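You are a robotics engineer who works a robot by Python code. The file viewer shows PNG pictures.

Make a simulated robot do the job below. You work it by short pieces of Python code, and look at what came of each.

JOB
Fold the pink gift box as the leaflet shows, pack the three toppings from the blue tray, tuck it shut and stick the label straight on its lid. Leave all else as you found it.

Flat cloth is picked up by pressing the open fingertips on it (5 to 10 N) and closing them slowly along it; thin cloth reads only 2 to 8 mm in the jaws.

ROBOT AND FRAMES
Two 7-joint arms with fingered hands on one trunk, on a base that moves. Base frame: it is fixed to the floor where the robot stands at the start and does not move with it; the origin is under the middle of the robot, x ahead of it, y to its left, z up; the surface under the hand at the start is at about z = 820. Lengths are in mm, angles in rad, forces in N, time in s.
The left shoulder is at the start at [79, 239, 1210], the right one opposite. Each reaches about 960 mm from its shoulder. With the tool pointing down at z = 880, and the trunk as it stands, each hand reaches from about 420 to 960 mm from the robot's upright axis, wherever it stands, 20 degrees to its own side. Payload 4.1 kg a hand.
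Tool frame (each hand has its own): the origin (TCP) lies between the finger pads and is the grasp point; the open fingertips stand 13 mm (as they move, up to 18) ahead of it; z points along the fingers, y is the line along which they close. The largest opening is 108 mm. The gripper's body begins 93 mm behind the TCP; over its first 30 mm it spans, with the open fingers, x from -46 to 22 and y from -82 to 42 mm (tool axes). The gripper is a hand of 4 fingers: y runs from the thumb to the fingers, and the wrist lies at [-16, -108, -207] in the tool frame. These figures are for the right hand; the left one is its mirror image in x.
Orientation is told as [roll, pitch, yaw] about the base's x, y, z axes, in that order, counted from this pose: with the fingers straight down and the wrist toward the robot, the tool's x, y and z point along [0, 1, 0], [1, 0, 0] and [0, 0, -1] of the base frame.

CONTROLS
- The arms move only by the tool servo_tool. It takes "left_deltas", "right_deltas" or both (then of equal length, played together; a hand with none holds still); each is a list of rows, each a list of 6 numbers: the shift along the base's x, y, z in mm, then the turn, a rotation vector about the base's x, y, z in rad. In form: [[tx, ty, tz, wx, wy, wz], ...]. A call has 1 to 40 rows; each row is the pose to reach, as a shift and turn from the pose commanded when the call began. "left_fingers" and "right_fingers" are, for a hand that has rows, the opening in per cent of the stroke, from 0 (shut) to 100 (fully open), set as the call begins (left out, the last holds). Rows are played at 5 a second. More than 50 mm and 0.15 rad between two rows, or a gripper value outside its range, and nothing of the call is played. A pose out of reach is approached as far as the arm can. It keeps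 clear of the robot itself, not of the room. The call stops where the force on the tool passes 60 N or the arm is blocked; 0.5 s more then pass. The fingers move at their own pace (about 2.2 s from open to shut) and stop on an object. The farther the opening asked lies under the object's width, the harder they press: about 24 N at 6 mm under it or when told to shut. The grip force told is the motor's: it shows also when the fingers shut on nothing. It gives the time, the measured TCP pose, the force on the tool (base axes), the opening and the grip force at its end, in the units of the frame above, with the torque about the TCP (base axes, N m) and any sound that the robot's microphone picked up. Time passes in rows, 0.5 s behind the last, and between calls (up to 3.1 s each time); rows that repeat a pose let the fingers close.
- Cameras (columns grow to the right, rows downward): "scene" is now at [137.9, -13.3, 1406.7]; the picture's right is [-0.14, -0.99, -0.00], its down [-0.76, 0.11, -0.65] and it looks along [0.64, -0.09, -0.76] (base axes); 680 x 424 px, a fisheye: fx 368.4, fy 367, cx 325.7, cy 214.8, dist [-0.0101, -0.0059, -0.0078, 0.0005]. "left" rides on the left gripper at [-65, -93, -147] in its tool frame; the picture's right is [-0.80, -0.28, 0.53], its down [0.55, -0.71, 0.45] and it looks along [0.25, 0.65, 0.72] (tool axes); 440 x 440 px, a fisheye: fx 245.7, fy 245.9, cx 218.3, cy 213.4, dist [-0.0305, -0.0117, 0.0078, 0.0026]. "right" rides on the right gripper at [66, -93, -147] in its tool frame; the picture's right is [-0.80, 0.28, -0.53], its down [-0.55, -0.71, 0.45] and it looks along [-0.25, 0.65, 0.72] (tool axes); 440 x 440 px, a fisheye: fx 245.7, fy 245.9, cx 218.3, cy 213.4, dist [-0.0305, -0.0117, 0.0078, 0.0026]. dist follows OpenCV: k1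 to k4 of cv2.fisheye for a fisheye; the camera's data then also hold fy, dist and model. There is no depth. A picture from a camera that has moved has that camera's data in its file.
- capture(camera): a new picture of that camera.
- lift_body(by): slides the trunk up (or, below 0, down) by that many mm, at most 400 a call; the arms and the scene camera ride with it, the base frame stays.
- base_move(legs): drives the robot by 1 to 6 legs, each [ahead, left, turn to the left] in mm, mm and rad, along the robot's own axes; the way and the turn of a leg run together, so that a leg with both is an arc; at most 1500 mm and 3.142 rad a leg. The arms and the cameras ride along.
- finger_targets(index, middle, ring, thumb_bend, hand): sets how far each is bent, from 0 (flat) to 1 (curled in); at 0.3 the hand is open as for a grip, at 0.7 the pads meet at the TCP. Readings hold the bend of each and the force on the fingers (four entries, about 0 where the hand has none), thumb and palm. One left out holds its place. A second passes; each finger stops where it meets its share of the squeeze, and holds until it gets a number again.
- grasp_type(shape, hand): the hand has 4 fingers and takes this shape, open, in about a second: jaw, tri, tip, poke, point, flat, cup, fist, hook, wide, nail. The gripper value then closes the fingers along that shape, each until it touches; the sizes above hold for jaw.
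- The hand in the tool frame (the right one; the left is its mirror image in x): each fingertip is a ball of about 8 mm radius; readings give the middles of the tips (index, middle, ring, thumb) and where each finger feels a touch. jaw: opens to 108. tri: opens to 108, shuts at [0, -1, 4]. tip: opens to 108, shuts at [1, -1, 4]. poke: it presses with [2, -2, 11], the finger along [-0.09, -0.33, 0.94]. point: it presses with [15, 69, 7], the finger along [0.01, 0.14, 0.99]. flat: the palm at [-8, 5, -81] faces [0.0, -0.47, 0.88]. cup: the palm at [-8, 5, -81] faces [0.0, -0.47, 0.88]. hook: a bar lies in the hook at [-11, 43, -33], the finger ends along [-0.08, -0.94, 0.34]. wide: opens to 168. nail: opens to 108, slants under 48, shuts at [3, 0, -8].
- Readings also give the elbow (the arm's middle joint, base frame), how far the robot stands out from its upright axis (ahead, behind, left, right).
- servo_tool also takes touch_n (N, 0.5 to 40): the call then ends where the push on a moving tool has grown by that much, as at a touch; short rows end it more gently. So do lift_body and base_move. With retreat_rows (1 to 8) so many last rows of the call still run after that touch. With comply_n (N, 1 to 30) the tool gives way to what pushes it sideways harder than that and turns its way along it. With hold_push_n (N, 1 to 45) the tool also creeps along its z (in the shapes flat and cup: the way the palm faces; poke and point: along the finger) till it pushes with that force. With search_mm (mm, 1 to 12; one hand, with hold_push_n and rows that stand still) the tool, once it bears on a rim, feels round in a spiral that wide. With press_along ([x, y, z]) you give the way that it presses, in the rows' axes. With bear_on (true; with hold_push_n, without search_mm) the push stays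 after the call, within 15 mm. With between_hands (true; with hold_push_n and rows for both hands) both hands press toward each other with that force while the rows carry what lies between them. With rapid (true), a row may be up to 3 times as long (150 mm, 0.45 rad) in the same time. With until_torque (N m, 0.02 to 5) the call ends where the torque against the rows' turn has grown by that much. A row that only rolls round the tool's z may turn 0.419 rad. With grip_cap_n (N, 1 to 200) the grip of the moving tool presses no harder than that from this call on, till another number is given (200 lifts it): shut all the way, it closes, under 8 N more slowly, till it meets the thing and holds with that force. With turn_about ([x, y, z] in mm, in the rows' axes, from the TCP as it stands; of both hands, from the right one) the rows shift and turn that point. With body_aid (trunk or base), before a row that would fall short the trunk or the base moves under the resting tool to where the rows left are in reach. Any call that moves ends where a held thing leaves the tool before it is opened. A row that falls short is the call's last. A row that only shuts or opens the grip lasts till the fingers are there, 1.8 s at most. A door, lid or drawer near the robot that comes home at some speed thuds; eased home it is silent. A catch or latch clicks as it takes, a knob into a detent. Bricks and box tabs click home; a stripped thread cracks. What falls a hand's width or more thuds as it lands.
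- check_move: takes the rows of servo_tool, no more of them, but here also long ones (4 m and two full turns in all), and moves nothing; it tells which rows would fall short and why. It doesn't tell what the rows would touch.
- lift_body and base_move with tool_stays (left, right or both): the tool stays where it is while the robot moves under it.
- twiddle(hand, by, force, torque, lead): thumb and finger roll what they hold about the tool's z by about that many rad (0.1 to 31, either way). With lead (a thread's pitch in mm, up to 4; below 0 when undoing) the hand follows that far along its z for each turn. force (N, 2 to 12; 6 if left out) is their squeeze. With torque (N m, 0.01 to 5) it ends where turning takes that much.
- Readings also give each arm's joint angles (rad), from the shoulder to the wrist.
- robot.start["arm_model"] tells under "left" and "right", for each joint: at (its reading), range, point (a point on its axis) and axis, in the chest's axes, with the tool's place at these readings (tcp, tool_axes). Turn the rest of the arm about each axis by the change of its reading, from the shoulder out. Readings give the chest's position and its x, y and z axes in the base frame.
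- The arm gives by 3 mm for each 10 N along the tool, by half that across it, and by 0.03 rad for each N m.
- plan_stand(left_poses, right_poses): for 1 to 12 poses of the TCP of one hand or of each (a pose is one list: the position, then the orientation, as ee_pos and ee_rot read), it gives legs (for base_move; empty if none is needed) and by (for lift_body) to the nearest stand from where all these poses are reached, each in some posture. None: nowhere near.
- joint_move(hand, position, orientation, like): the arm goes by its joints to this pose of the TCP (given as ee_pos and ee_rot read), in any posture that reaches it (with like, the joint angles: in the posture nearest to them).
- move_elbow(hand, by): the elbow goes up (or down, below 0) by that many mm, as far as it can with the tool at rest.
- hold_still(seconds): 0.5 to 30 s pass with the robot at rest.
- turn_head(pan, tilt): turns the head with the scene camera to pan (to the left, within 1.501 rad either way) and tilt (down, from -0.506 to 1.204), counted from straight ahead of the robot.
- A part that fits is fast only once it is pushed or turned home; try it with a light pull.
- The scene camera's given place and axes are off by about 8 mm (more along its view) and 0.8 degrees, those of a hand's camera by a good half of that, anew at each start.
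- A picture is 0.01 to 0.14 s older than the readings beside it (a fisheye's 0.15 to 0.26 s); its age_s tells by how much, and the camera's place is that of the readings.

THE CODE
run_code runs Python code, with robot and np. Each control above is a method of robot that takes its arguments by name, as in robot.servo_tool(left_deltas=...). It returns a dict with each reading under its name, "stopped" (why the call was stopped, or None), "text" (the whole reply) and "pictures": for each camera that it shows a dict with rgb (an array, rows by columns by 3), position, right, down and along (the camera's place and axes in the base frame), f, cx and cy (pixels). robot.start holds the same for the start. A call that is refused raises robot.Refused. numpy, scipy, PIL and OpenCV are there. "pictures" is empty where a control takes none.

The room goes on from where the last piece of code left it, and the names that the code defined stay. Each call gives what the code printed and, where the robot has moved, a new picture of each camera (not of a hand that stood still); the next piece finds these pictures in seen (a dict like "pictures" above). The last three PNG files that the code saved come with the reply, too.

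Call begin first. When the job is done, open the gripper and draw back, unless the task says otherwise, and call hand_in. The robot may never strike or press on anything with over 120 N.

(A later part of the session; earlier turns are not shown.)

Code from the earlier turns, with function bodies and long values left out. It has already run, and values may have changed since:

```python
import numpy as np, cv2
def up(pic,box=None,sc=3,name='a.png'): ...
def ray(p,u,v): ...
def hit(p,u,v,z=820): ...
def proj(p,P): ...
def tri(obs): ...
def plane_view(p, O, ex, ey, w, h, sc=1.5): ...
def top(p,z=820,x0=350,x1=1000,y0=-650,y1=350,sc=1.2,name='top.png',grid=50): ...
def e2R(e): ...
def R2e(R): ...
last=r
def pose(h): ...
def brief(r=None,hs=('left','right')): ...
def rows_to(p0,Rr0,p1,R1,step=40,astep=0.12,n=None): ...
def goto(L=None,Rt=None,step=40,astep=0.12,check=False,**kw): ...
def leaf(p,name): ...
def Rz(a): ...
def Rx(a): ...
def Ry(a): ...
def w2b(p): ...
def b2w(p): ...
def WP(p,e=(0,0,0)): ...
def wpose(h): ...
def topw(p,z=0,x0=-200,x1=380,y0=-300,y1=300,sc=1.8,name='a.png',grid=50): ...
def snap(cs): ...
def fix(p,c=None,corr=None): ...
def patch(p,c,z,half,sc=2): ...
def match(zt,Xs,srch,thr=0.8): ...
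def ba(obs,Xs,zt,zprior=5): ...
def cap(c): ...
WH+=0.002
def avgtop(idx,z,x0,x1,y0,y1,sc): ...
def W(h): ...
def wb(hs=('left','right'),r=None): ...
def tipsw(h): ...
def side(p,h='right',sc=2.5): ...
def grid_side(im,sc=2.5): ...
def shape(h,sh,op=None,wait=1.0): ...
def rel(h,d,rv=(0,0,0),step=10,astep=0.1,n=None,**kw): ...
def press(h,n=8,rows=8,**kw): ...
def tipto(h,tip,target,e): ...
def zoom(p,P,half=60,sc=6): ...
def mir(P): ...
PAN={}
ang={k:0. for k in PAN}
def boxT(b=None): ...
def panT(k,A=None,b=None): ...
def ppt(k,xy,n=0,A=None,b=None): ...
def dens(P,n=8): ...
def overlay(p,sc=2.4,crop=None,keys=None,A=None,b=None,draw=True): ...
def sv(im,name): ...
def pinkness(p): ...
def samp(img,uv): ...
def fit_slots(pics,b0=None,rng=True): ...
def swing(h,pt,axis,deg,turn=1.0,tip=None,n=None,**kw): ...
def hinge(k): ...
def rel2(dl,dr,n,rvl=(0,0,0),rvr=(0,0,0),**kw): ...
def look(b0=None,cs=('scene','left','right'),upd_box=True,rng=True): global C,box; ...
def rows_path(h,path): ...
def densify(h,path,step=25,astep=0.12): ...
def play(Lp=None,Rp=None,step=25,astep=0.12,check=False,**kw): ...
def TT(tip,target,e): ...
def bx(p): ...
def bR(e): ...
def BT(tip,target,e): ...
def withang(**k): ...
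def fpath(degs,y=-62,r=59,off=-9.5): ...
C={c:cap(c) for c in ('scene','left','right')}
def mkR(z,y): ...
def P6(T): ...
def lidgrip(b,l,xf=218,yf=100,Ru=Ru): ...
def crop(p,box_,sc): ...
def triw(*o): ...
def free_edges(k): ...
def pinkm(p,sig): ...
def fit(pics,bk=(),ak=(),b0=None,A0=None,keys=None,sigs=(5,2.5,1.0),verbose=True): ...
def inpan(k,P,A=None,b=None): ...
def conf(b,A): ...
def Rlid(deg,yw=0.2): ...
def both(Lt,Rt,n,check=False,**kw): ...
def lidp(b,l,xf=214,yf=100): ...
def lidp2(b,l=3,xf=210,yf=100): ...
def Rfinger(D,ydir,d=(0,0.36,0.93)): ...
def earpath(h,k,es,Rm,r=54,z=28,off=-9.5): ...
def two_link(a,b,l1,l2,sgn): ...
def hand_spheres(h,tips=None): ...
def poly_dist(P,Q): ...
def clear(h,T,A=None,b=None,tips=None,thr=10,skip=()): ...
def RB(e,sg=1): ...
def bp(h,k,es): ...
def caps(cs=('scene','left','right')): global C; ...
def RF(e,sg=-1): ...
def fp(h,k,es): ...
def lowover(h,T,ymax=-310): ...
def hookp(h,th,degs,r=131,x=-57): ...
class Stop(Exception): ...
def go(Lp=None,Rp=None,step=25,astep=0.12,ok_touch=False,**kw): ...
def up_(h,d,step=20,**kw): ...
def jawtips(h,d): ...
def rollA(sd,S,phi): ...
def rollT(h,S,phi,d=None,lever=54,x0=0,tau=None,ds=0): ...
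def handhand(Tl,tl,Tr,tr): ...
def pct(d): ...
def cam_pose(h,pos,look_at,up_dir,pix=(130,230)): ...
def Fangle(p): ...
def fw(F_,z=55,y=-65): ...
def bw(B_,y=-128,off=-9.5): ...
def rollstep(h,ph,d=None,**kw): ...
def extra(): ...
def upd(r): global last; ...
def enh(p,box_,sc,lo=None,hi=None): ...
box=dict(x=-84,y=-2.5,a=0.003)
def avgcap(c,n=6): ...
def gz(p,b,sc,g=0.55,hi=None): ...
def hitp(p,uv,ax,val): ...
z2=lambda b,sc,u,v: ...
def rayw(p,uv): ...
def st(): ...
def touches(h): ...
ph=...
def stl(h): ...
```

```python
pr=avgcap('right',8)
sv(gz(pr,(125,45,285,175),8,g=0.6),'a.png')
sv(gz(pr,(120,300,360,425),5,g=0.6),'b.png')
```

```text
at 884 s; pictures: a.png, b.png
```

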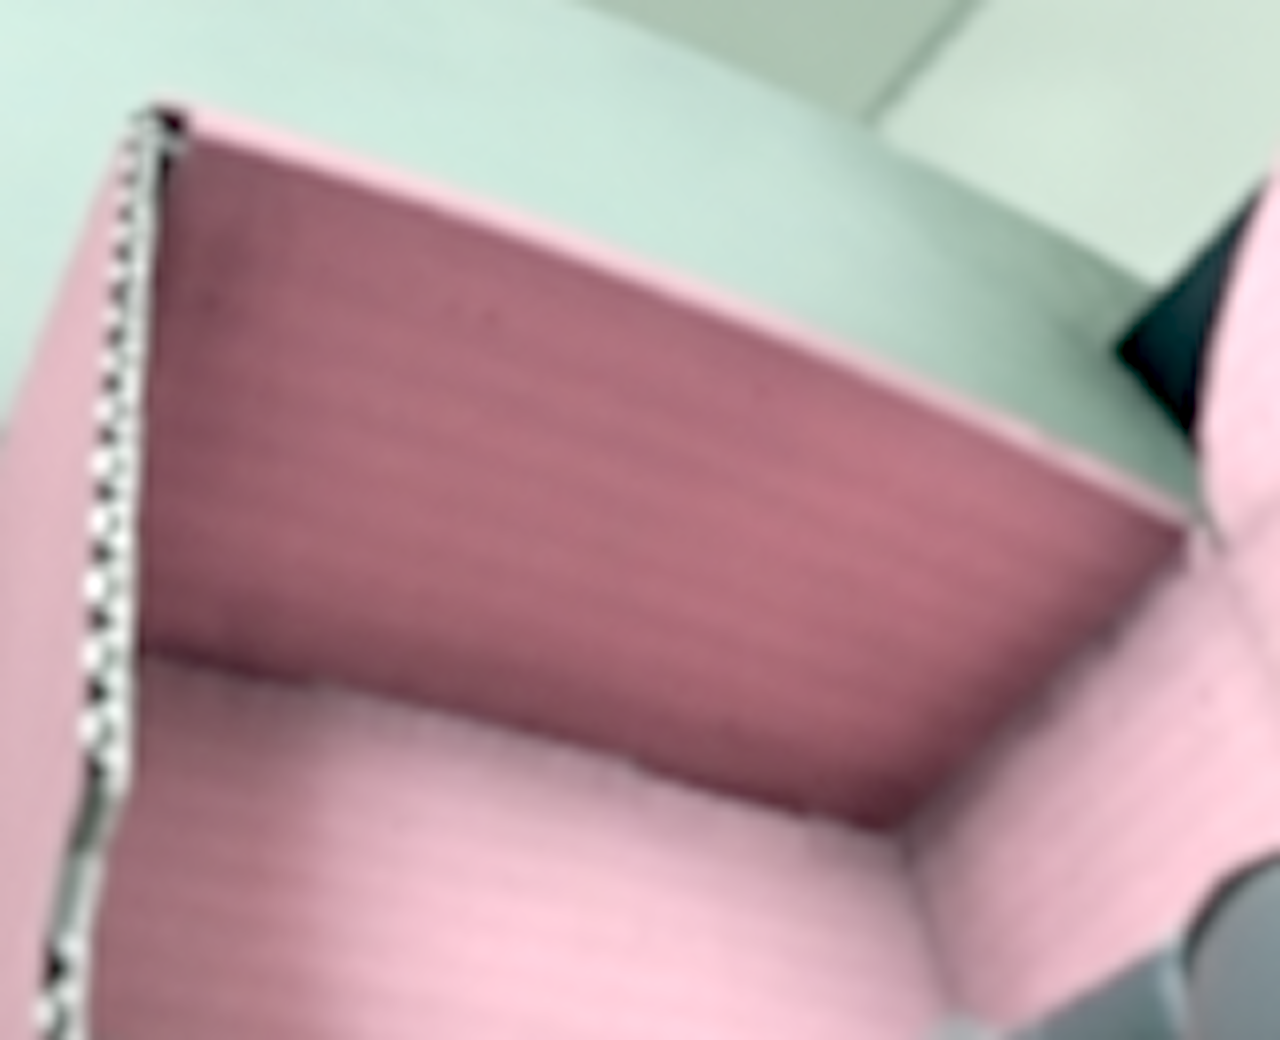

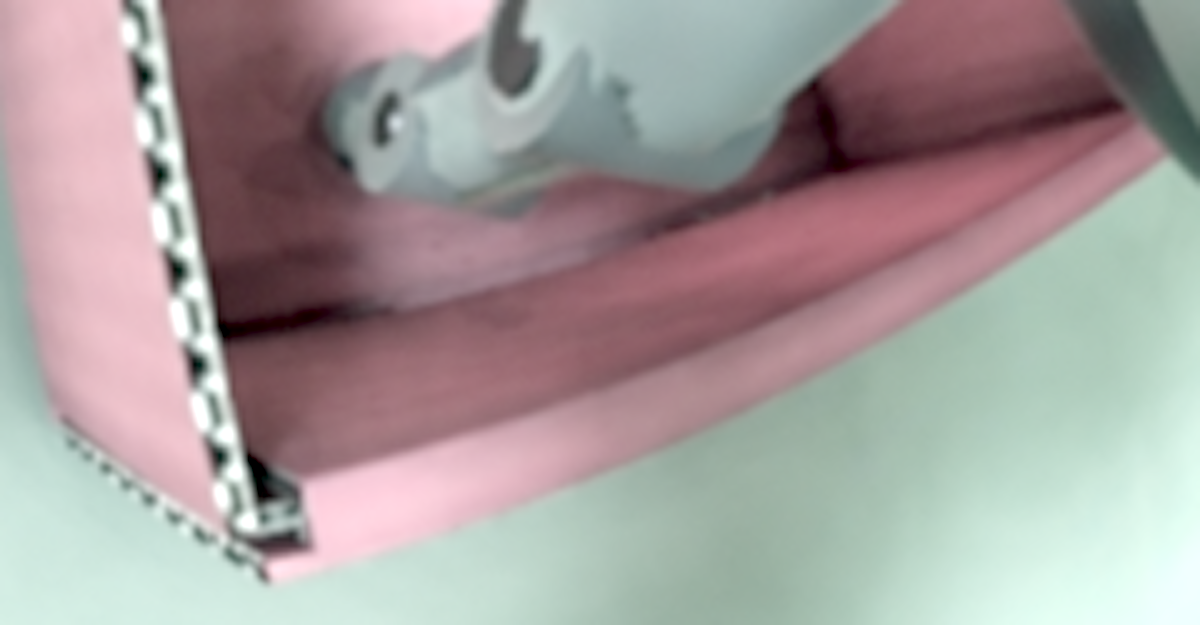

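```python
shape('left','poke',wait=1.5); tipL=np.array(last['left_fingertips'][0],float);print(tipL)
RmL=Rz(box['a'])@mkR([0,-np.sin(0.4),-np.cos(0.4)],[0,-np.cos(0.4),np.sin(0.4)])
T=TT(tipL,bx([-10,112,95]),RmL);print(clear('left',T,thr=15),handhand(T,None,wpose('right'),None))
go(Lp=[(T[0]+[0,15,30],RmL),T],step=20);
e=bx([-10,112,95])-tipsw('left')[0];print(e)
rel('left',[e[0],e[1],0])
rel('left',[0,0,-20],step=2,touch_n=3)
for i in range(4):
    print(np.round(inpan('base',tipsw('left')[0]),1),touches('left')[0],np.round(Rz(-WH)@last['left_contact_force'],1))
    if last['left_contact_force'][2]>15: break
    rel('left',[0,0,-2.5],n=2)
print(np.round(inpan('base',tipsw('left')[0]),1),touches('left')[0],np.round(Rz(-WH)@last['left_contact_force'],1))
rel('left',[0,0,14],step=4);rel('left',[0,30,40],step=15);wb()
```

```text
[-2.8  1.   4. ]
{'idx_tip/SL': 14, 'idx_tip/PL': 13, 'idx_tip/IL': 13} (91, 'idx_tip', 'idx')
[ 2.04701471  0.84655638 -0.19259592]
  >> stopped in row 10 (left hand) the force on the tool changed by as much as was asked; the commanded pose now lies on the row's line, as far along as the tool got
[-10.  113.6  78.5] [-88.5 109.6  74.3] [-0.9  0.4  0.9]
[ -8.5 111.4  78.7] [-88.4 107.   75.1] [-0.4 -0.1  4. ]
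[ -9.  111.2  78.8] [-89.3 107.8  74.8] [-1.   0.6  7.6]
[ -8.8 112.6  77.7] [-87.9 107.7  74.8] [-0.6  0.7 12.8]
[ -8.2 112.4  77.2] [-87.9 108.5  74.5] [ 0.1 -0.4 16.9]
l [-84.7 141.6 127.3] [ 0.004 -0.398 -1.574] F [-1.8  0.1 -0.3] w 0.2 ff [0.0, 0.0, 0.0, 0.1, 0.0, 0.0]
r [-83.3 -39.9  14.9] [-0.005 -0.012  0.994] F [-0.9 -0.4 24.3] w 73.5 ff [8.0, 5.2, 0.0, 0.0, 11.6, 0.1]
  t 897.0 stopped None ["left joints allow a turn about the tool's z of: [2.269, -0.524]"]
at 897 s; pictures: scene, left
```

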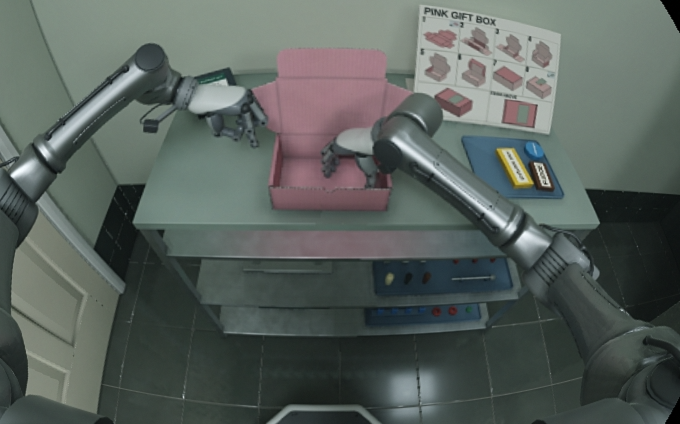

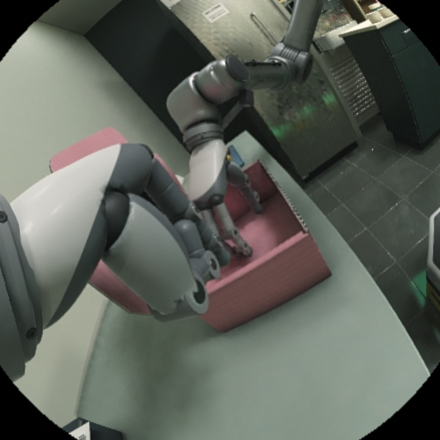

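```python
from scipy.optimize import brentq
def two_tip(h,Pt,Pi,zp,k=0):
    w=np.array(Pi)-np.array(Pt);L=np.linalg.norm(w)
    v=lambda d:jawtips(h,d)[k]-jawtips(h,d)[3]
    d=brentq(lambda d:np.linalg.norm(v(d))-L,5,160)
    Rm=mkR(w,zp)@mkR(v(d),[0,0,1]).T
    return TT(jawtips(h,d)[3],Pt,Rm),d
def tuckT(al,yaw,dn=0.25,u=100,lev=47,yt=84,yi=78,gt=0,gi=0,lid=0):
    A=withang(T=al,lid=lid)
    Pt=ppt('lid',[145+u,yt],9.5+gt,A);Pi=ppt('T',[290+lev,yi],-9.5-gi,A)
    zp=Rz(box['a'])@np.array([np.sin(yaw),-np.cos(yaw),-dn])
    return (*two_tip('left',Pt,Pi,zp),A)
for al in [0,20,40,60,80,95,110]:
    for yaw in (0,0.2,0.4):
        T,d,A=tuckT(al,yaw)
        print(al,yaw,np.round(T[0]),np.round(R2e(T[1]),2),round(d),clear('left',T,A=A,tips=jawtips('left',d),thr=3))
    print('   R',clear('right',wpose('right'),A=A,thr=25,skip=[(n,k) for n in ('idx','mid','ring','thumb','idx_tip','mid_tip','ring_tip','thumb_tip') for k in PAN.keys()|{'table'}]))
```

```text
0 0 [ -3.  80. 217.] [-1.39 -1.22 -0.14] 93 {'thumb/lid': 1, 'thumb_tip/lid': 0, 'idx/T': 0, 'idx_tip/T': 0, 'thumb/wL': -4}
0 0.2 [ -4.  81. 218.] [-1.27 -1.23 -0.06] 93 {'thumb/lid': 2, 'thumb_tip/lid': 0, 'idx/T': -3, 'idx_tip/T': 0}
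0 0.4 [ -5.  81. 218.] [-1.16 -1.24  0.02] 93 {'thumb_tip/lid': 0, 'idx/T': -6, 'idx_tip/T': 0}
   R {}
20 0 [-12.  80. 218.] [-1.27 -1.39 -0.3 ] 92 {'thumb/lid': 0, 'thumb_tip/lid': 0, 'idx/T': 1, 'idx_tip/T': 0, 'thumb/wL': -4}
20 0.2 [-12.  81. 218.] [-1.22 -1.4  -0.15] 92 {'thumb/lid': 2, 'thumb_tip/lid': 0, 'idx/T': -2, 'idx_tip/T': 0}
20 0.4 [-13.  81. 218.] [-1.19 -1.41  0.01] 92 {'thumb_tip/lid': 0, 'idx/T': -5, 'idx_tip/T': 0}
   R {}
40 0 [-19.  80. 216.] [-0.01 -1.51 -1.6 ] 87 {'thumb/lid': -1, 'thumb_tip/lid': 0, 'idx/T': 2, 'idx_tip/T': 0, 'thumb/wL': -5}
40 0.2 [-20.  81. 216.] [ 0.33 -1.54 -1.74] 87 {'thumb/lid': 1, 'thumb_tip/lid': 0, 'idx/T': 0, 'idx_tip/T': 0, 'thumb/wL': 3}
40 0.4 [-21.  81. 216.] [ 1.63 -1.55 -2.85] 87 {'thumb/lid': 3, 'thumb_tip/lid': 0, 'idx/T': -2, 'idx_tip/T': 0}
   R {}
60 0 [-25.  80. 211.] [ 1.11 -1.38 -2.75] 80 {'thumb/lid': -3, 'thumb_tip/lid': 0, 'idx/T': 3, 'idx_tip/T': 0, 'thumb/wL': -8}
60 0.2 [-26.  81. 211.] [ 1.44 -1.39 -2.9 ] 80 {'thumb/lid': 0, 'thumb_tip/lid': 0, 'idx/T': 2, 'idx_tip/T': 0, 'thumb/wL': 1}
60 0.4 [-27.  81. 211.] [ 1.79 -1.39 -3.06] 80 {'thumb/lid': 2, 'thumb_tip/lid': 0, 'idx/T': 0, 'idx_tip/T': 0}
   R {}
80 0 [-29.  80. 205.] [ 1.22 -1.22 -2.89] 71 {'thumb/lid': -4, 'thumb_tip/lid': 0, 'idx_tip/T': 0, 'thumb/wL': -11}
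80 0.2 [-30.  81. 204.] [ 1.47 -1.22 -2.97] 71 {'thumb/lid': -1, 'thumb_tip/lid': 0, 'idx/T': 3, 'idx_tip/T': 0, 'thumb/wL': -4}
80 0.4 [-30.  81. 204.] [ 1.72 -1.22 -3.06] 71 {'thumb/lid': 1, 'thumb_tip/lid': 0, 'idx/T': 2, 'idx_tip/T': 0, 'thumb/wL': 1}
   R {}
95 0 [-31.  80. 199.] [ 1.24 -1.09 -2.92] 62 {'thumb/lid': -6, 'thumb_tip/lid': 0, 'idx_tip/T': 0, 'thumb/wL': -14}
95 0.2 [-31.  81. 199.] [ 1.44 -1.1  -2.98] 62 {'thumb/lid': -3, 'thumb_tip/lid': 0, 'idx_tip/T': 0, 'thumb/wL': -9}
95 0.4 [-32.  81. 199.] [ 1.65 -1.1  -3.04] 62 {'thumb/lid': -1, 'thumb_tip/lid': 0, 'idx_tip/T': 0, 'thumb/wL': -3}
   R {'wrist/T': 21}
110 0 [-31.  80. 194.] [ 1.23 -0.97 -2.92] 53 {'thumb/lid': -7, 'thumb_tip/lid': 0, 'idx_tip/T': 0, 'thumb/wL': -15}
110 0.2 [-31.  81. 193.] [ 1.41 -0.98 -2.97] 53 {'thumb/lid': -5, 'thumb_tip/lid': 0, 'idx_tip/T': 0, 'thumb/wL': -13}
110 0.4 [-31.  81. 193.] [ 1.58 -0.98 -3.02] 53 {'thumb/lid': -3, 'thumb_tip/lid': 0, 'idx_tip/T': 0, 'thumb/wL': -8}
   R {'wrist/T': 14}
at 897 s; pictures: none, as the robot has not moved
```

```python
def tuckD(al,d=93,**kw):
    yaw=np.interp(al,[0,20,60,110],[0.08,0.12,0.28,0.42])
    u=brentq(lambda u:tuckT(al,yaw,u=u,**kw)[1]-d,50,125)
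    return (*tuckT(al,yaw,u=u,**kw),u)
path=[]
for al in [0,20,40,60,80,95,110]:
    T,d,A,u=tuckD(al);path.append(T)
    print(al,round(u),np.round(T[0]),clear('left',T,A=A,tips=jawtips('left',d),thr=4),handhand(T,jawtips('left',d),wpose('right'),None))
Ts,d,A,u=tuckD(0,gt=7,gi=7);print(clear('left',Ts,tips=jawtips('left',93),thr=8))
for dy in (20,40,60,90,120): print(dy,clear('left',(Ts[0]+[0,dy,dy*0.15],Ts[1]),tips=jawtips('left',93),thr=8))
print(play(Lp=[(np.array([-70,200,200.]),bR([0,-0.9,-1.57])),(Ts[0]+[0,130,20],Ts[1]),Ts]+path,step=50,astep=0.15,check=True)[:600])
```

```text
0 100 [ -4.  81. 218.] {'thumb/lid': 1, 'thumb_tip/lid': 0, 'idx/T': -2, 'idx_tip/T': 0, 'thumb/wL': 3} (108, 'thumb_tip', 'palm')
20 99 [-12.  81. 217.] {'thumb/lid': 1, 'thumb_tip/lid': 0, 'idx/T': -1, 'idx_tip/T': 0, 'thumb/wL': 2} (108, 'thumb_tip', 'palm')
40 94 [-20.  81. 213.] {'thumb/lid': 1, 'thumb_tip/lid': 0, 'idx/T': 0, 'idx_tip/T': 0, 'thumb/wL': 3} (106, 'thumb_tip', 'palm')
60 87 [-27.  81. 204.] {'thumb/lid': 1, 'thumb_tip/lid': 0, 'idx/T': 0, 'idx_tip/T': 0, 'thumb/wL': 3} (103, 'thumb_tip', 'mid')
80 76 [-31.  81. 191.] {'thumb/lid': 1, 'thumb_tip/lid': 0, 'idx/T': 1, 'idx_tip/T': 0, 'thumb/wL': 3} (98, 'thumb_tip', 'mid')
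95 65 [-33.  81. 180.] {'thumb/lid': 2, 'thumb_tip/lid': 0, 'idx/T': 2, 'idx_tip/T': 0, 'mid_tip/T': 4, 'thumb/wL': 3, 'wrist/table': -5} (94, 'thumb_tip', 'mid')
110 52 [-33.  81. 167.] {'thumb/lid': 2, 'thumb_tip/lid': 0, 'idx/T': 2, 'idx_tip/T': 0, 'mid/T': 0, 'mid_tip/T': -1, 'ring/T': 0, 'ring_tip/T': -2, 'wrist/table': -21} (89, 'thumb_tip', 'idx')
{'thumb_tip/lid': 7, 'idx/T': 6, 'idx_tip/T': 7}
20 {'thumb_tip/lid': 7, 'idx_tip/T': 7, 'thumb_tip/wL': 7}
40 {'thumb_tip/wL': 8}
60 {'thumb_tip/wL': 8}
90 {}
120 {}
every row is in reach
at 897 s; pictures: scene
```

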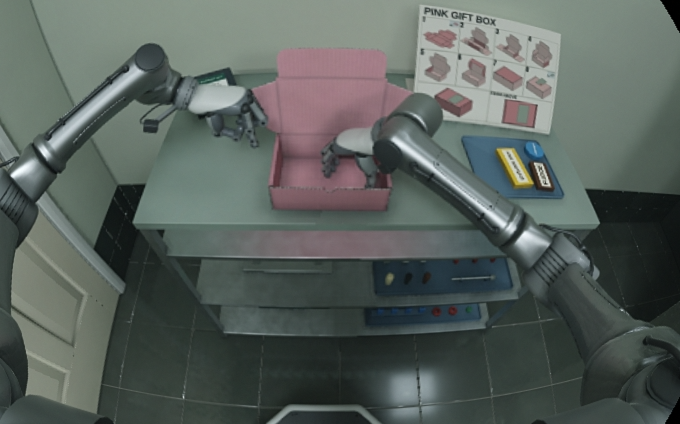

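```python
def tuckD(al,d=93,**kw):
    yaw=np.interp(al,[0,20,60,110],[0.04,0.08,0.26,0.45]); kw=dict(yt=88,yi=np.interp(al,[0,40,110],[70,66,50]),lev=50,**kw)
    u=brentq(lambda u:tuckT(al,yaw,u=u,**kw)[1]-d,40,135)
    return (*tuckT(al,yaw,u=u,**kw),u)
for D_ in (88,):
  path=[]
  for al in [0,20,40,60,80,95,110]:
    T,d,A,u=tuckD(al,D_);path.append(T)
    print(al,round(u),np.round(T[0]),'wrist',np.round(T[0]+T[1]@[16,-108,-207]),clear('left',T,A=A,tips=jawtips('left',d),thr=5),handhand(T,jawtips('left',d),wpose('right'),None))
Ts,d,A,u=tuckD(0,D_,gt=8,gi=8)
for dy in (0,20,40,60,90,120): print(dy,clear('left',(Ts[0]+[0,dy,dy*0.15],Ts[1]),tips=jawtips('left',D_),thr=8))
print(play(Lp=[(np.array([-70,200,200.]),bR([0,-0.9,-1.57])),(Ts[0]+[0,130,20],Ts[1]),Ts]+path,step=50,astep=0.15,check=True)[:600])
```

```text
0 110 [ -3.  79. 224.] wrist [-35. 302. 162.] {'thumb/lid': 1, 'thumb_tip/lid': 0, 'idx/T': 0, 'idx_tip/T': 0, 'thumb/wL': 0} (116, 'thumb_tip', 'palm')
20 109 [-12.  78. 224.] wrist [-28. 303. 162.] {'thumb/lid': 1, 'thumb_tip/lid': 0, 'idx/T': 1, 'idx_tip/T': 0, 'thumb/wL': 1} (115, 'thumb_tip', 'palm')
40 105 [-21.  77. 220.] wrist [-33. 302. 159.] {'thumb/lid': 1, 'thumb_tip/lid': 0, 'idx/T': 1, 'idx_tip/T': 0, 'thumb/wL': 2} (113, 'thumb_tip', 'palm')
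60 98 [-28.  75. 212.] wrist [-40. 302. 158.] {'thumb/lid': 2, 'thumb_tip/lid': 0, 'idx/T': 2, 'idx_tip/T': 0, 'thumb/wL': 3} (111, 'thumb_tip', 'palm')
80 89 [-33.  72. 200.] wrist [-48. 301. 153.] {'thumb/lid': 2, 'thumb_tip/lid': 0, 'idx/T': 3, 'idx_tip/T': 0, 'thumb/wL': 3} (107, 'thumb_tip', 'palm')
95 79 [-35.  71. 188.] wrist [-57. 300. 146.] {'thumb/lid': 2, 'thumb_tip/lid': 0, 'idx/T': 4, 'idx_tip/T': 0, 'thumb/wL': 4} (103, 'thumb_tip', 'mid')
110 67 [-35.  69. 176.] wrist [-68. 297. 137.] {'thumb/lid': 3, 'thumb_tip/lid': 0, 'idx/T': 5, 'idx_tip/T': 0, 'mid_tip/T': 3} (93, 'idx_tip', 'palm')
0 {}
20 {}
40 {}
60 {}
90 {}
120 {}
every row is in reach
at 897 s; pictures: scene
```

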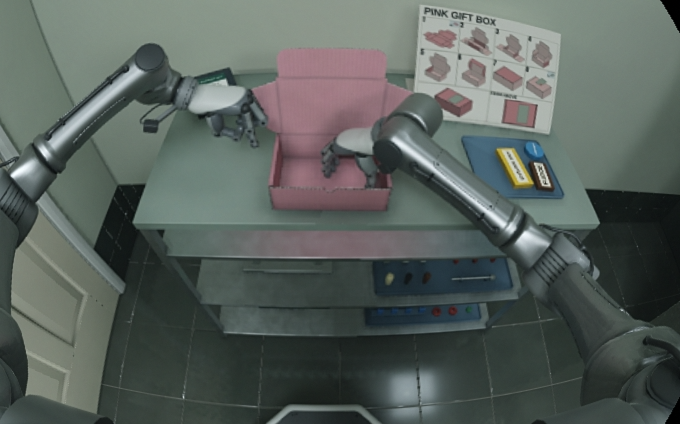

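```python
rel('right',[0,0,16],step=4)
THr=(bx([-10,-39,15]),bR([0,0,1.0])@Ry(-0.06))
print(np.round(THr[1][:,2],2),clear('right',THr,thr=9))
if THr[1][0,2]<0: THr=(THr[0],bR([0,0,1.0])@Ry(0.06))
print(np.round(THr[1][:,2],2),clear('right',THr,thr=9))
go(Rp=[(THr[0]+[0,0,6],THr[1])],step=4);press('right',25,8)
go(Lp=[(np.array([-70,210,200.]),bR([0,-0.9,-1.57]))],step=25)
shape('left','jaw',pct(88));print(last['left_fingertips'])
go(Lp=[(Ts[0]+[0,130,20],Ts[1])],step=20)
go(Lp=[(Ts[0]+[0,40,6],Ts[1])],step=10,touch_n=4);wb()
print(np.round(inpan('lid',tipsw('left')),1),last['left_fingertips'])
caps();sv(overlay(C['left'],2.2),'a.png');sv(overlay(C['scene'],4,(160,20,420,220)),'b.png')
```

```text
[ 0.05 -0.03 -1.  ] {'idx/base': 7, 'idx_tip/base': -1, 'mid_tip/base': 1, 'ring_tip/base': 6, 'thumb_tip/base': 2, 'idx_tip/table': 2, 'mid_tip/table': 4, 'ring_tip/table': 8, 'thumb_tip/table': 5}
[ 0.05 -0.03 -1.  ] {'idx/base': 7, 'idx_tip/base': -1, 'mid_tip/base': 1, 'ring_tip/base': 6, 'thumb_tip/base': 2, 'idx_tip/table': 2, 'mid_tip/table': 4, 'ring_tip/table': 8, 'thumb_tip/table': 5}
[[-7.5, 42.6, 4.5], [10.1, 43.2, 4.0], [27.4, 43.9, -0.3], [4.6, -43.8, 2.1]]
l [ -2.5 119.2 231.4] [-1.149 -0.99  -0.321] F [-0.3 -0.7 -0.5] w 69.6 ff [0.1, 0.0, 0.1, 0.0, 0.0, 0.0]
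r [-88.2 -40.4  15.5] [-0.064 -0.007  0.994] F [-2.8 -1.4 23.6] w 74.4 ff [9.3, 2.6, 0.0, 0.0, 11.2, 0.0]
  t 913.2 stopped None ["left joints allow a turn about the tool's z of: [0.698, -3.491]"]
[[342.8 110.6 -18.6]
 [334.6 113.7 -33.9]
 [327.5 120.4 -48.8]
 [265.  129.4  16.3]] [[-7.5, 42.6, 4.5], [10.1, 43.2, 4.0], [27.4, 43.9, -0.3], [4.6, -43.8, 2.1]]
at 914 s; pictures: scene, right, left, a.png, b.png
```

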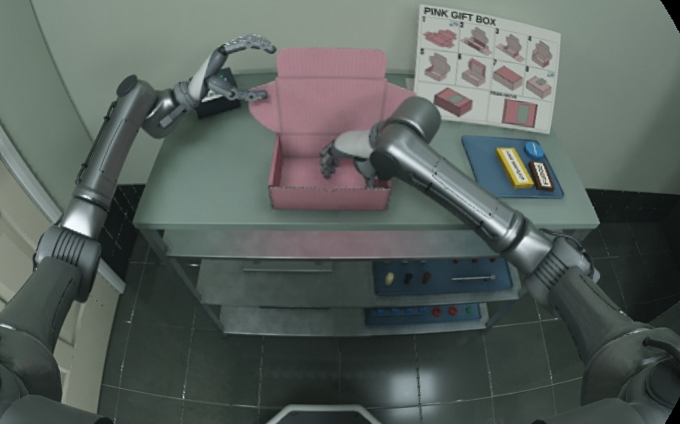

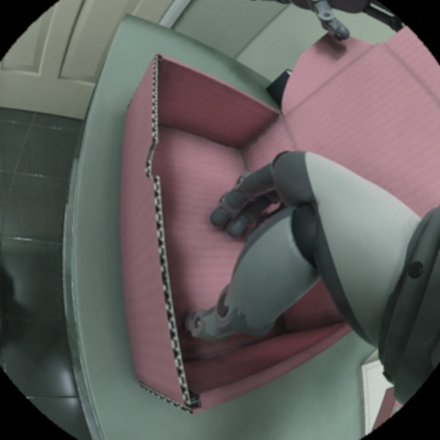

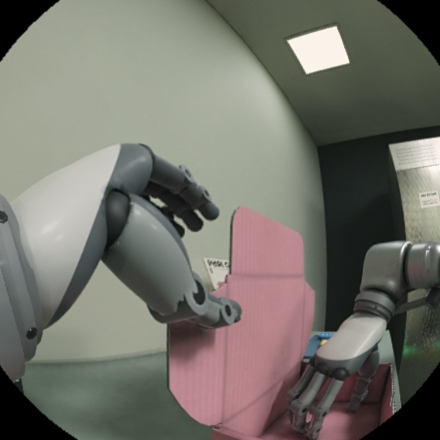

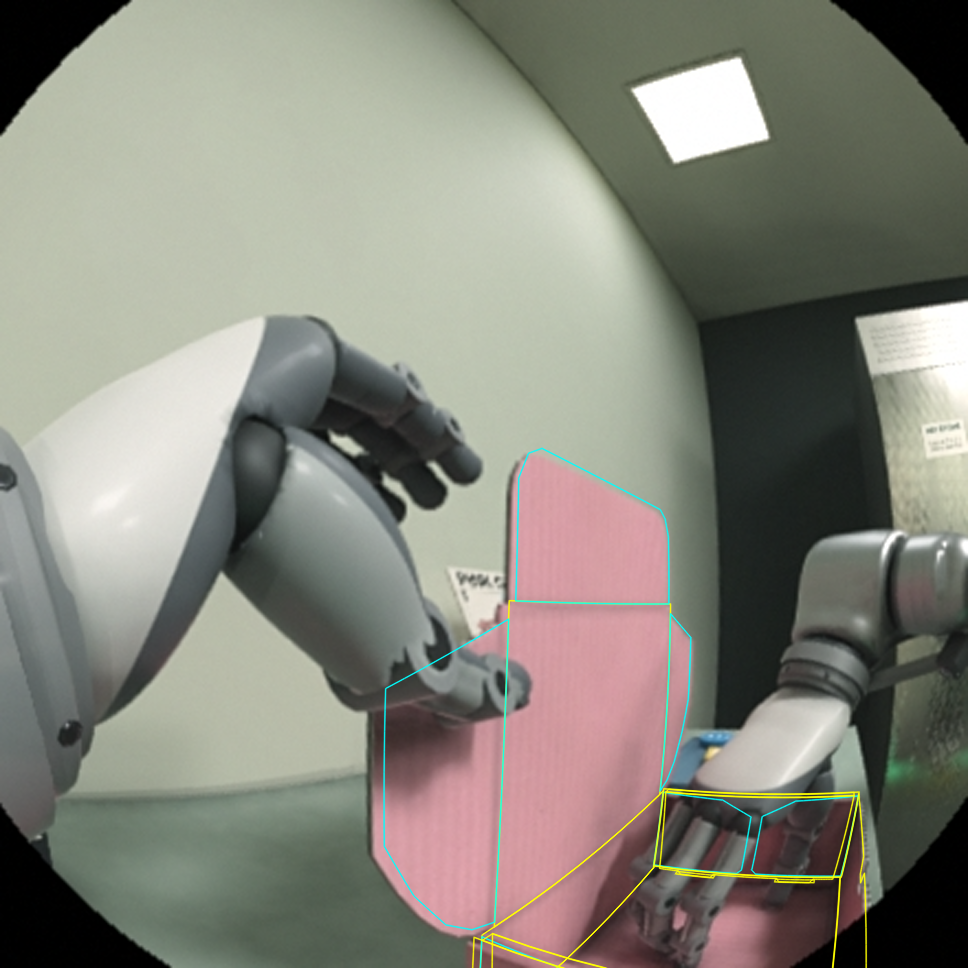

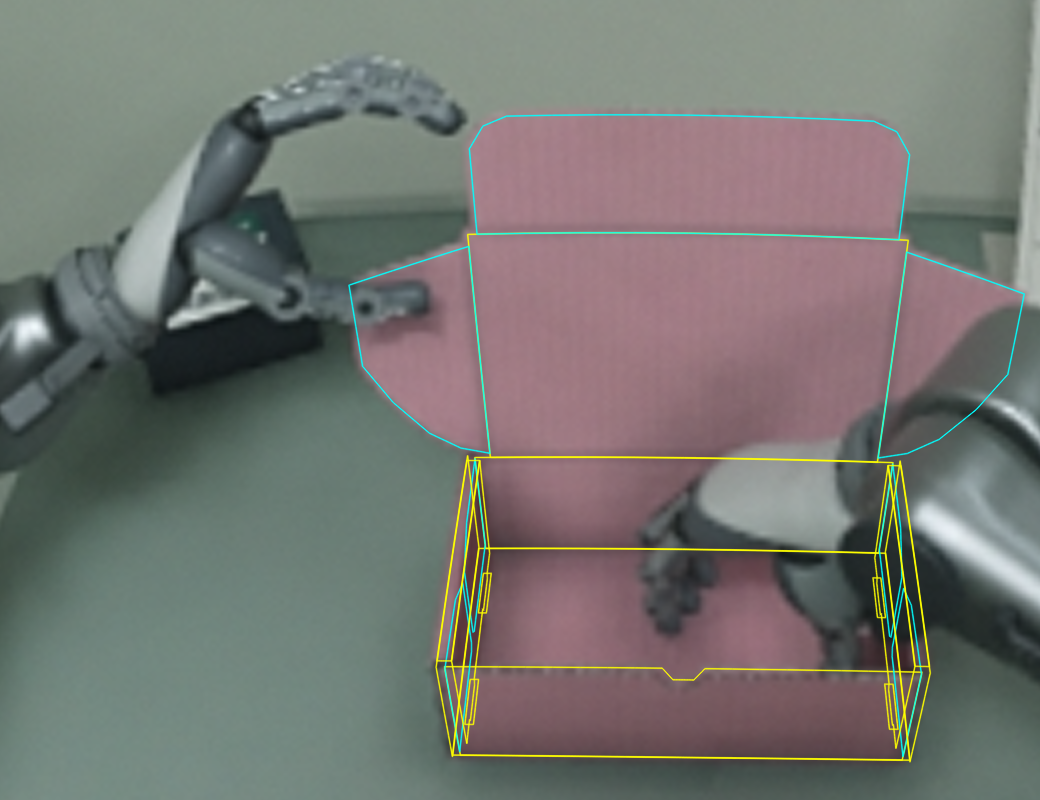

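```python
box.update(x=-78.8,y=-3,a=-0.011)
Ts,d,A,u=tuckD(0,88,gt=7,gi=7)
go(Lp=[Ts],step=8,touch_n=4)
def stl2(h,k):
    t=touches(h); print(last[h+'_finger forces'],'F',np.round(Rz(-WH)@last[h+'_contact_force'],1),np.round(inpan(k,tipsw(h))[[0,3]]).tolist(),last['stopped'])
for al in (0,15,30,45,60):
    T,d,A,u=tuckD(al,88); go(Lp=[T],step=3,astep=0.04,touch_n=12,ok_touch=True); print(al,end=' ');stl2('left','lid')
    if last['stopped']: break
caps();sv(overlay(C['left'],2.2,A=A),'a.png');sv(overlay(C['scene'],4,(160,20,420,220),A=A),'b.png')
```

```text
0 [0.6, 0.0, 0.0, 0.0, 0.8, 0.1] F [0.4 0.6 0.5] [[340.0, 70.0, -8.0], [254.0, 89.0, 9.0]] None
15 [2.3, 0.0, 0.0, 0.0, 4.3, 0.0] F [-1.3  0.6  1.3] [[338.0, 70.0, 2.0], [263.0, 88.0, 10.0]] None
30 [5.6, 0.0, 0.1, 0.1, 8.0, 0.0] F [-3.9  3.3  4.3] [[335.0, 68.0, 15.0], [260.0, 87.0, 11.0]] None
45 [6.0, 0.1, 0.0, 0.1, 6.1, 0.1] F [-2.9  4.8  5.5] [[329.0, 66.0, 28.0], [257.0, 86.0, 12.0]] None
60 [5.6, 0.0, 0.0, 0.1, 3.8, 0.0] F [-2.4  4.4  6. ] [[322.0, 63.0, 37.0], [256.0, 85.0, 13.0]] None
at 924 s; pictures: scene, left, a.png, b.png
```

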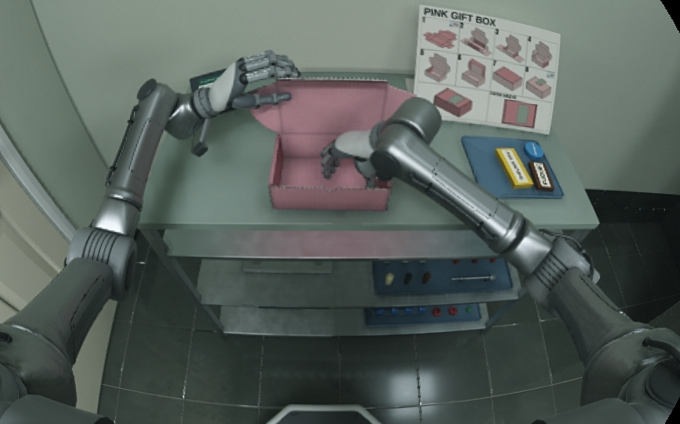

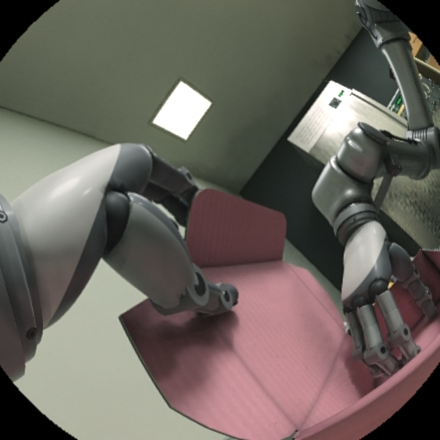

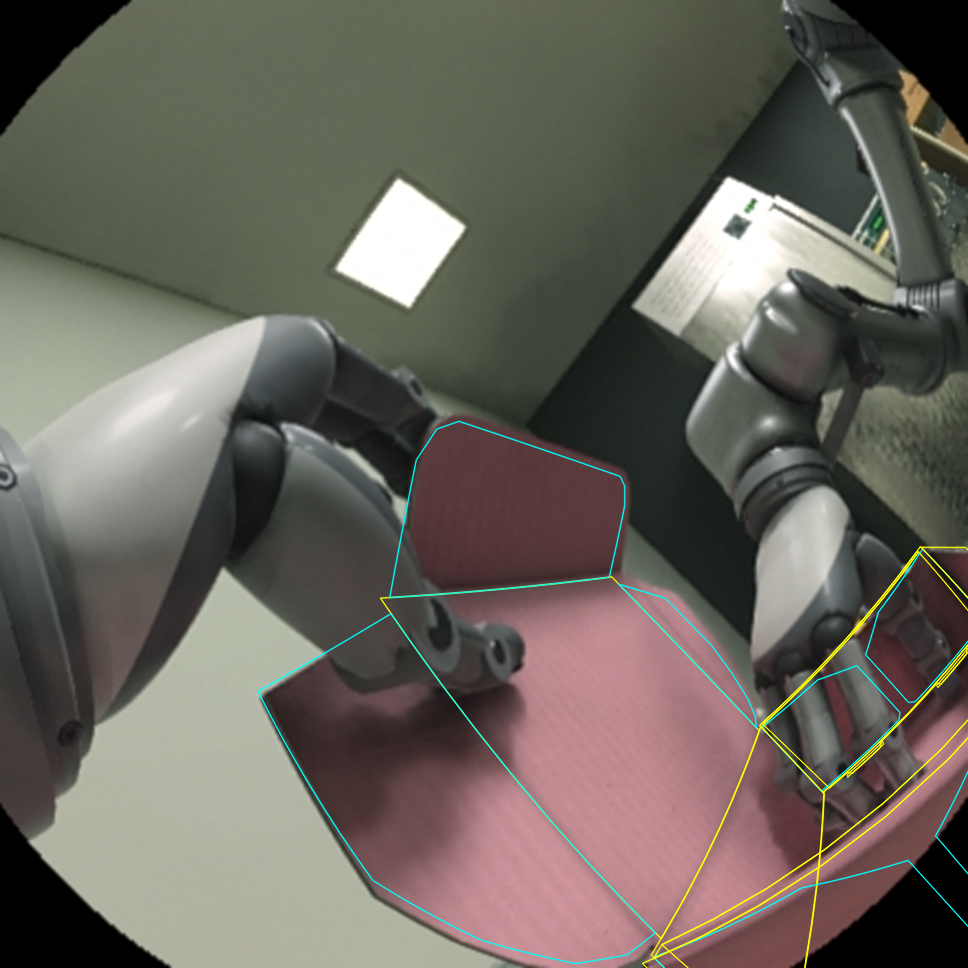

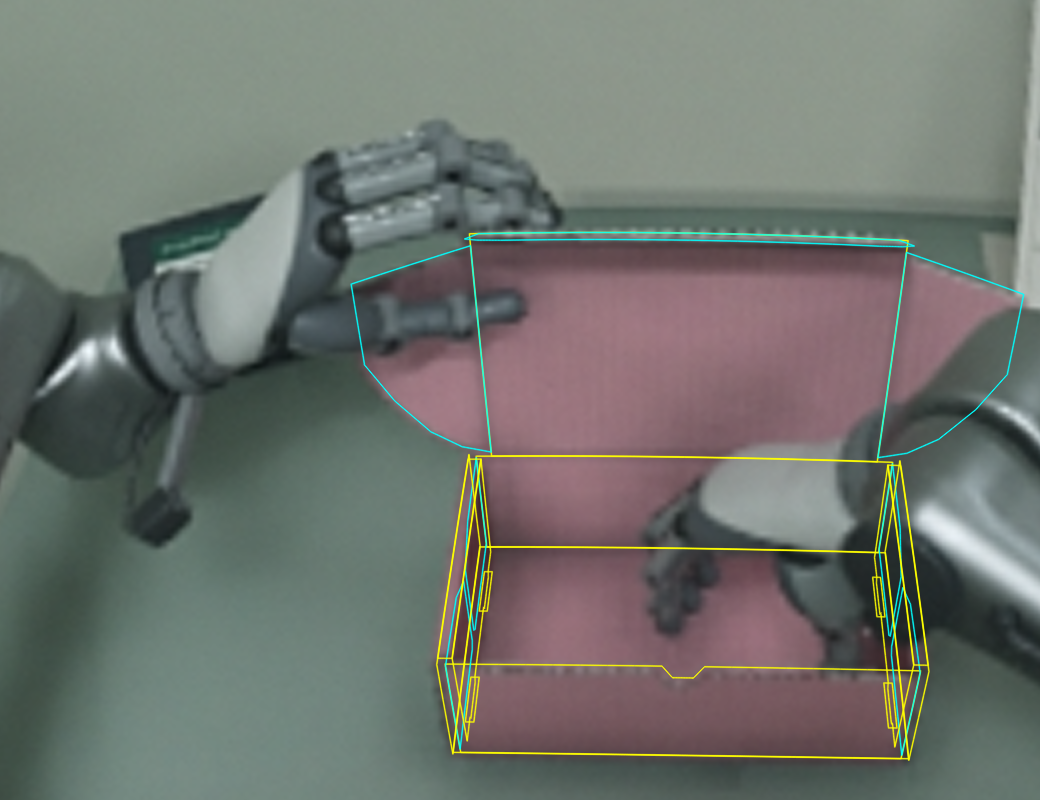

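```python
for al in (75,90,100,110):
    T,d,A,u=tuckD(al,88); go(Lp=[T],step=3,astep=0.04,touch_n=12,ok_touch=True); print(al,end=' ');stl2('left','lid')
    if last['stopped']: break
print(last['right_finger forces'],np.round(Rz(-WH)@last['right_contact_force'],1))
caps();b_,A_=fit([C['left']],[],['lid','T'],A0=A,keys=['lid','T','wL'])
sv(overlay(C['left'],2.2,A=A_),'a.png');sv(overlay(C['scene'],4,(160,20,420,220),A=A_),'b.png')
```

```text
75 [5.6, 0.0, 0.1, 0.0, 3.0, 0.0] F [-2.1  3.7  5.6] [[307.0, 59.0, 44.0], [246.0, 84.0, 14.0]] None
90 [4.9, 0.4, 0.1, 0.0, 1.6, 0.0] F [-1.8  3.   5.8] [[293.0, 56.0, 46.0], [236.0, 85.0, 13.0]] None
100 [3.6, 1.8, 1.1, 0.1, 2.9, 0.0] F [-3.2  4.3  7.7] [[286.0, 54.0, 49.0], [230.0, 84.0, 15.0]] None
110 [2.3, 3.9, 3.0, 0.1, 1.6, 0.1] F [-2.2  5.  10.4] [[276.0, 53.0, 47.0], [222.0, 84.0, 13.0]] None
[15.1, 0.0, 0.0, 0.0, 8.8, 0.0] [-1.6 -1.2 24.7]
{'x': -78.8, 'y': -3, 'a': -0.011} {'lid': 0.7, 'T': 116.7} -0.29
at 930 s; pictures: scene, left, a.png, b.png
```

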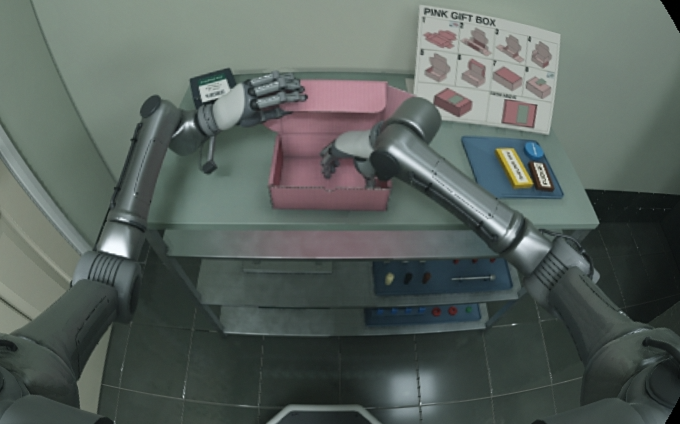

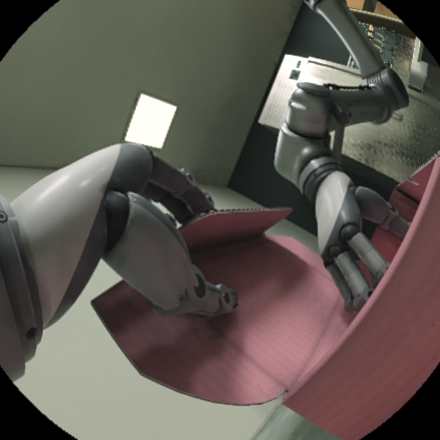

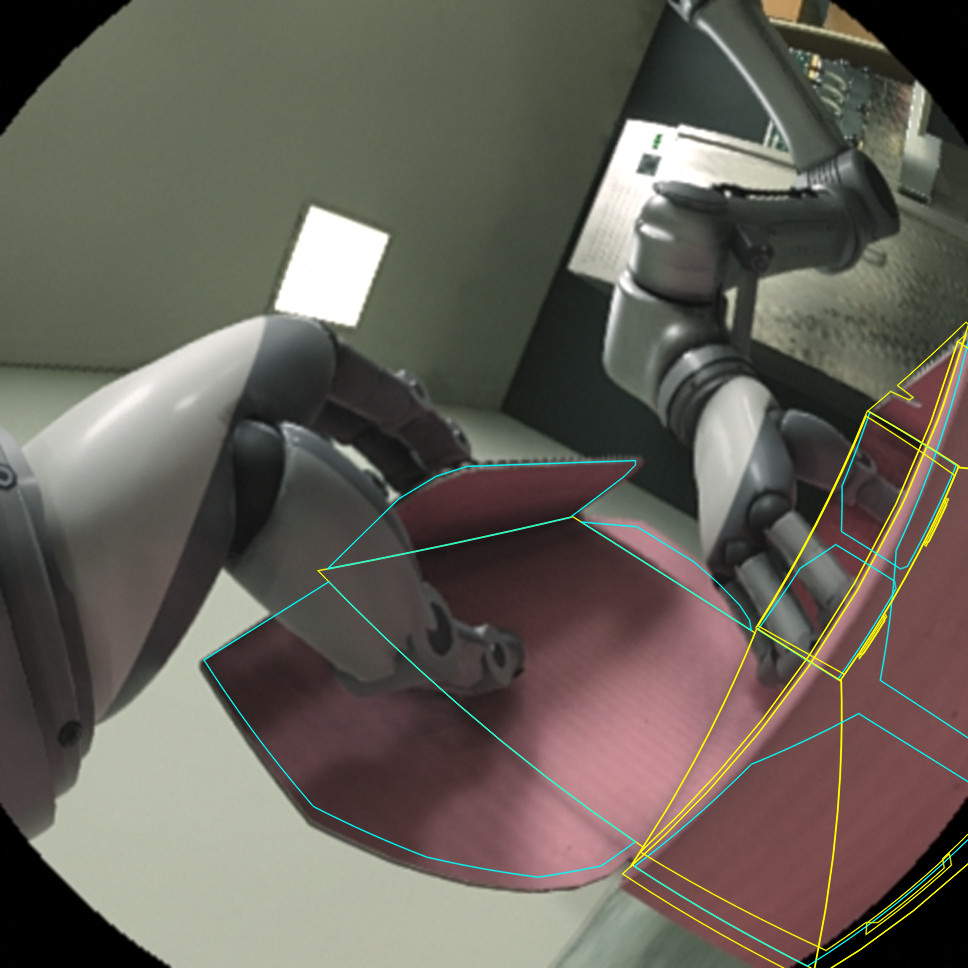

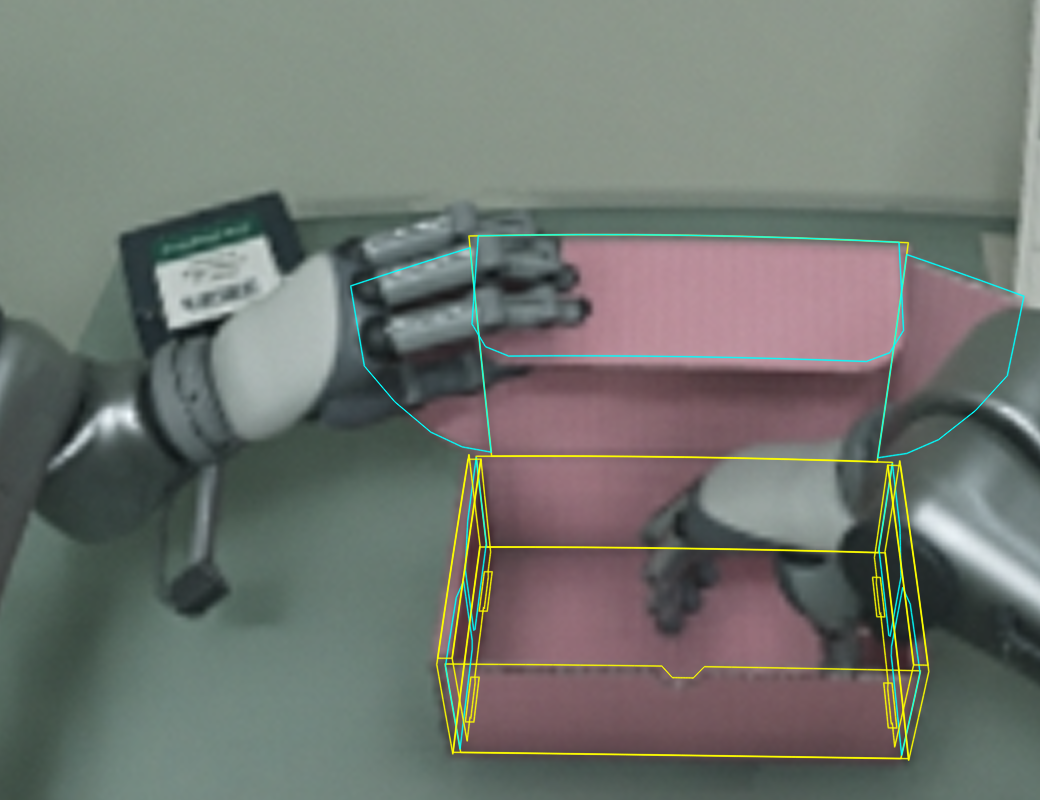

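```python
go(Lp=[tuckD(al,88,gt=g)[0] for al,g in ((100,2),(85,4),(70,6),(55,7))],step=5,astep=0.05);stl2('left','lid')
p,Rm=wpose('left')
go(Lp=[(p+[-8,60,10],Rm),(p+[-15,125,20],Rm)],step=15);wb()
caps();b_,A_=fit([C['left'],C['scene']],[],['lid','T'],A0=withang(T=82),keys=['lid','T','wL','wR'])
sv(overlay(C['left'],2.2,A=A_),'a.png');sv(overlay(C['scene'],4,(160,20,420,220),A=A_),'b.png')
```

```text
>> stopped in row 3 (left hand) the held thing left the tool; the commanded pose is now the measured one
  (resumed after row 3 )
[0.0, 0.0, 0.0, 0.1, 0.0, 0.0] F [-0.4 -0.  -0.3] [[324.0, 61.0, 35.0], [242.0, 88.0, 15.0]] None
l [-42.5 199.7 232. ] [ 0.502 -1.307 -1.867] F [-0.2  0.1 -0.1] w 72.4 ff [0.0, 0.1, 0.1, 0.0, 0.1, 0.1]
r [-88.1 -40.1  15. ] [-0.062 -0.011  0.995] F [-1.5 -1.6 24.8] w 75.8 ff [14.4, 0.0, 0.0, 0.0, 10.6, 0.0]
  t 936.8 stopped None ["left joints allow a turn about the tool's z of: [1.745, -4.538]"]
{'x': -78.8, 'y': -3, 'a': -0.011} {'lid': -1.1, 'T': 83.6} -0.62
at 937 s; pictures: scene, left, a.png, b.png
```

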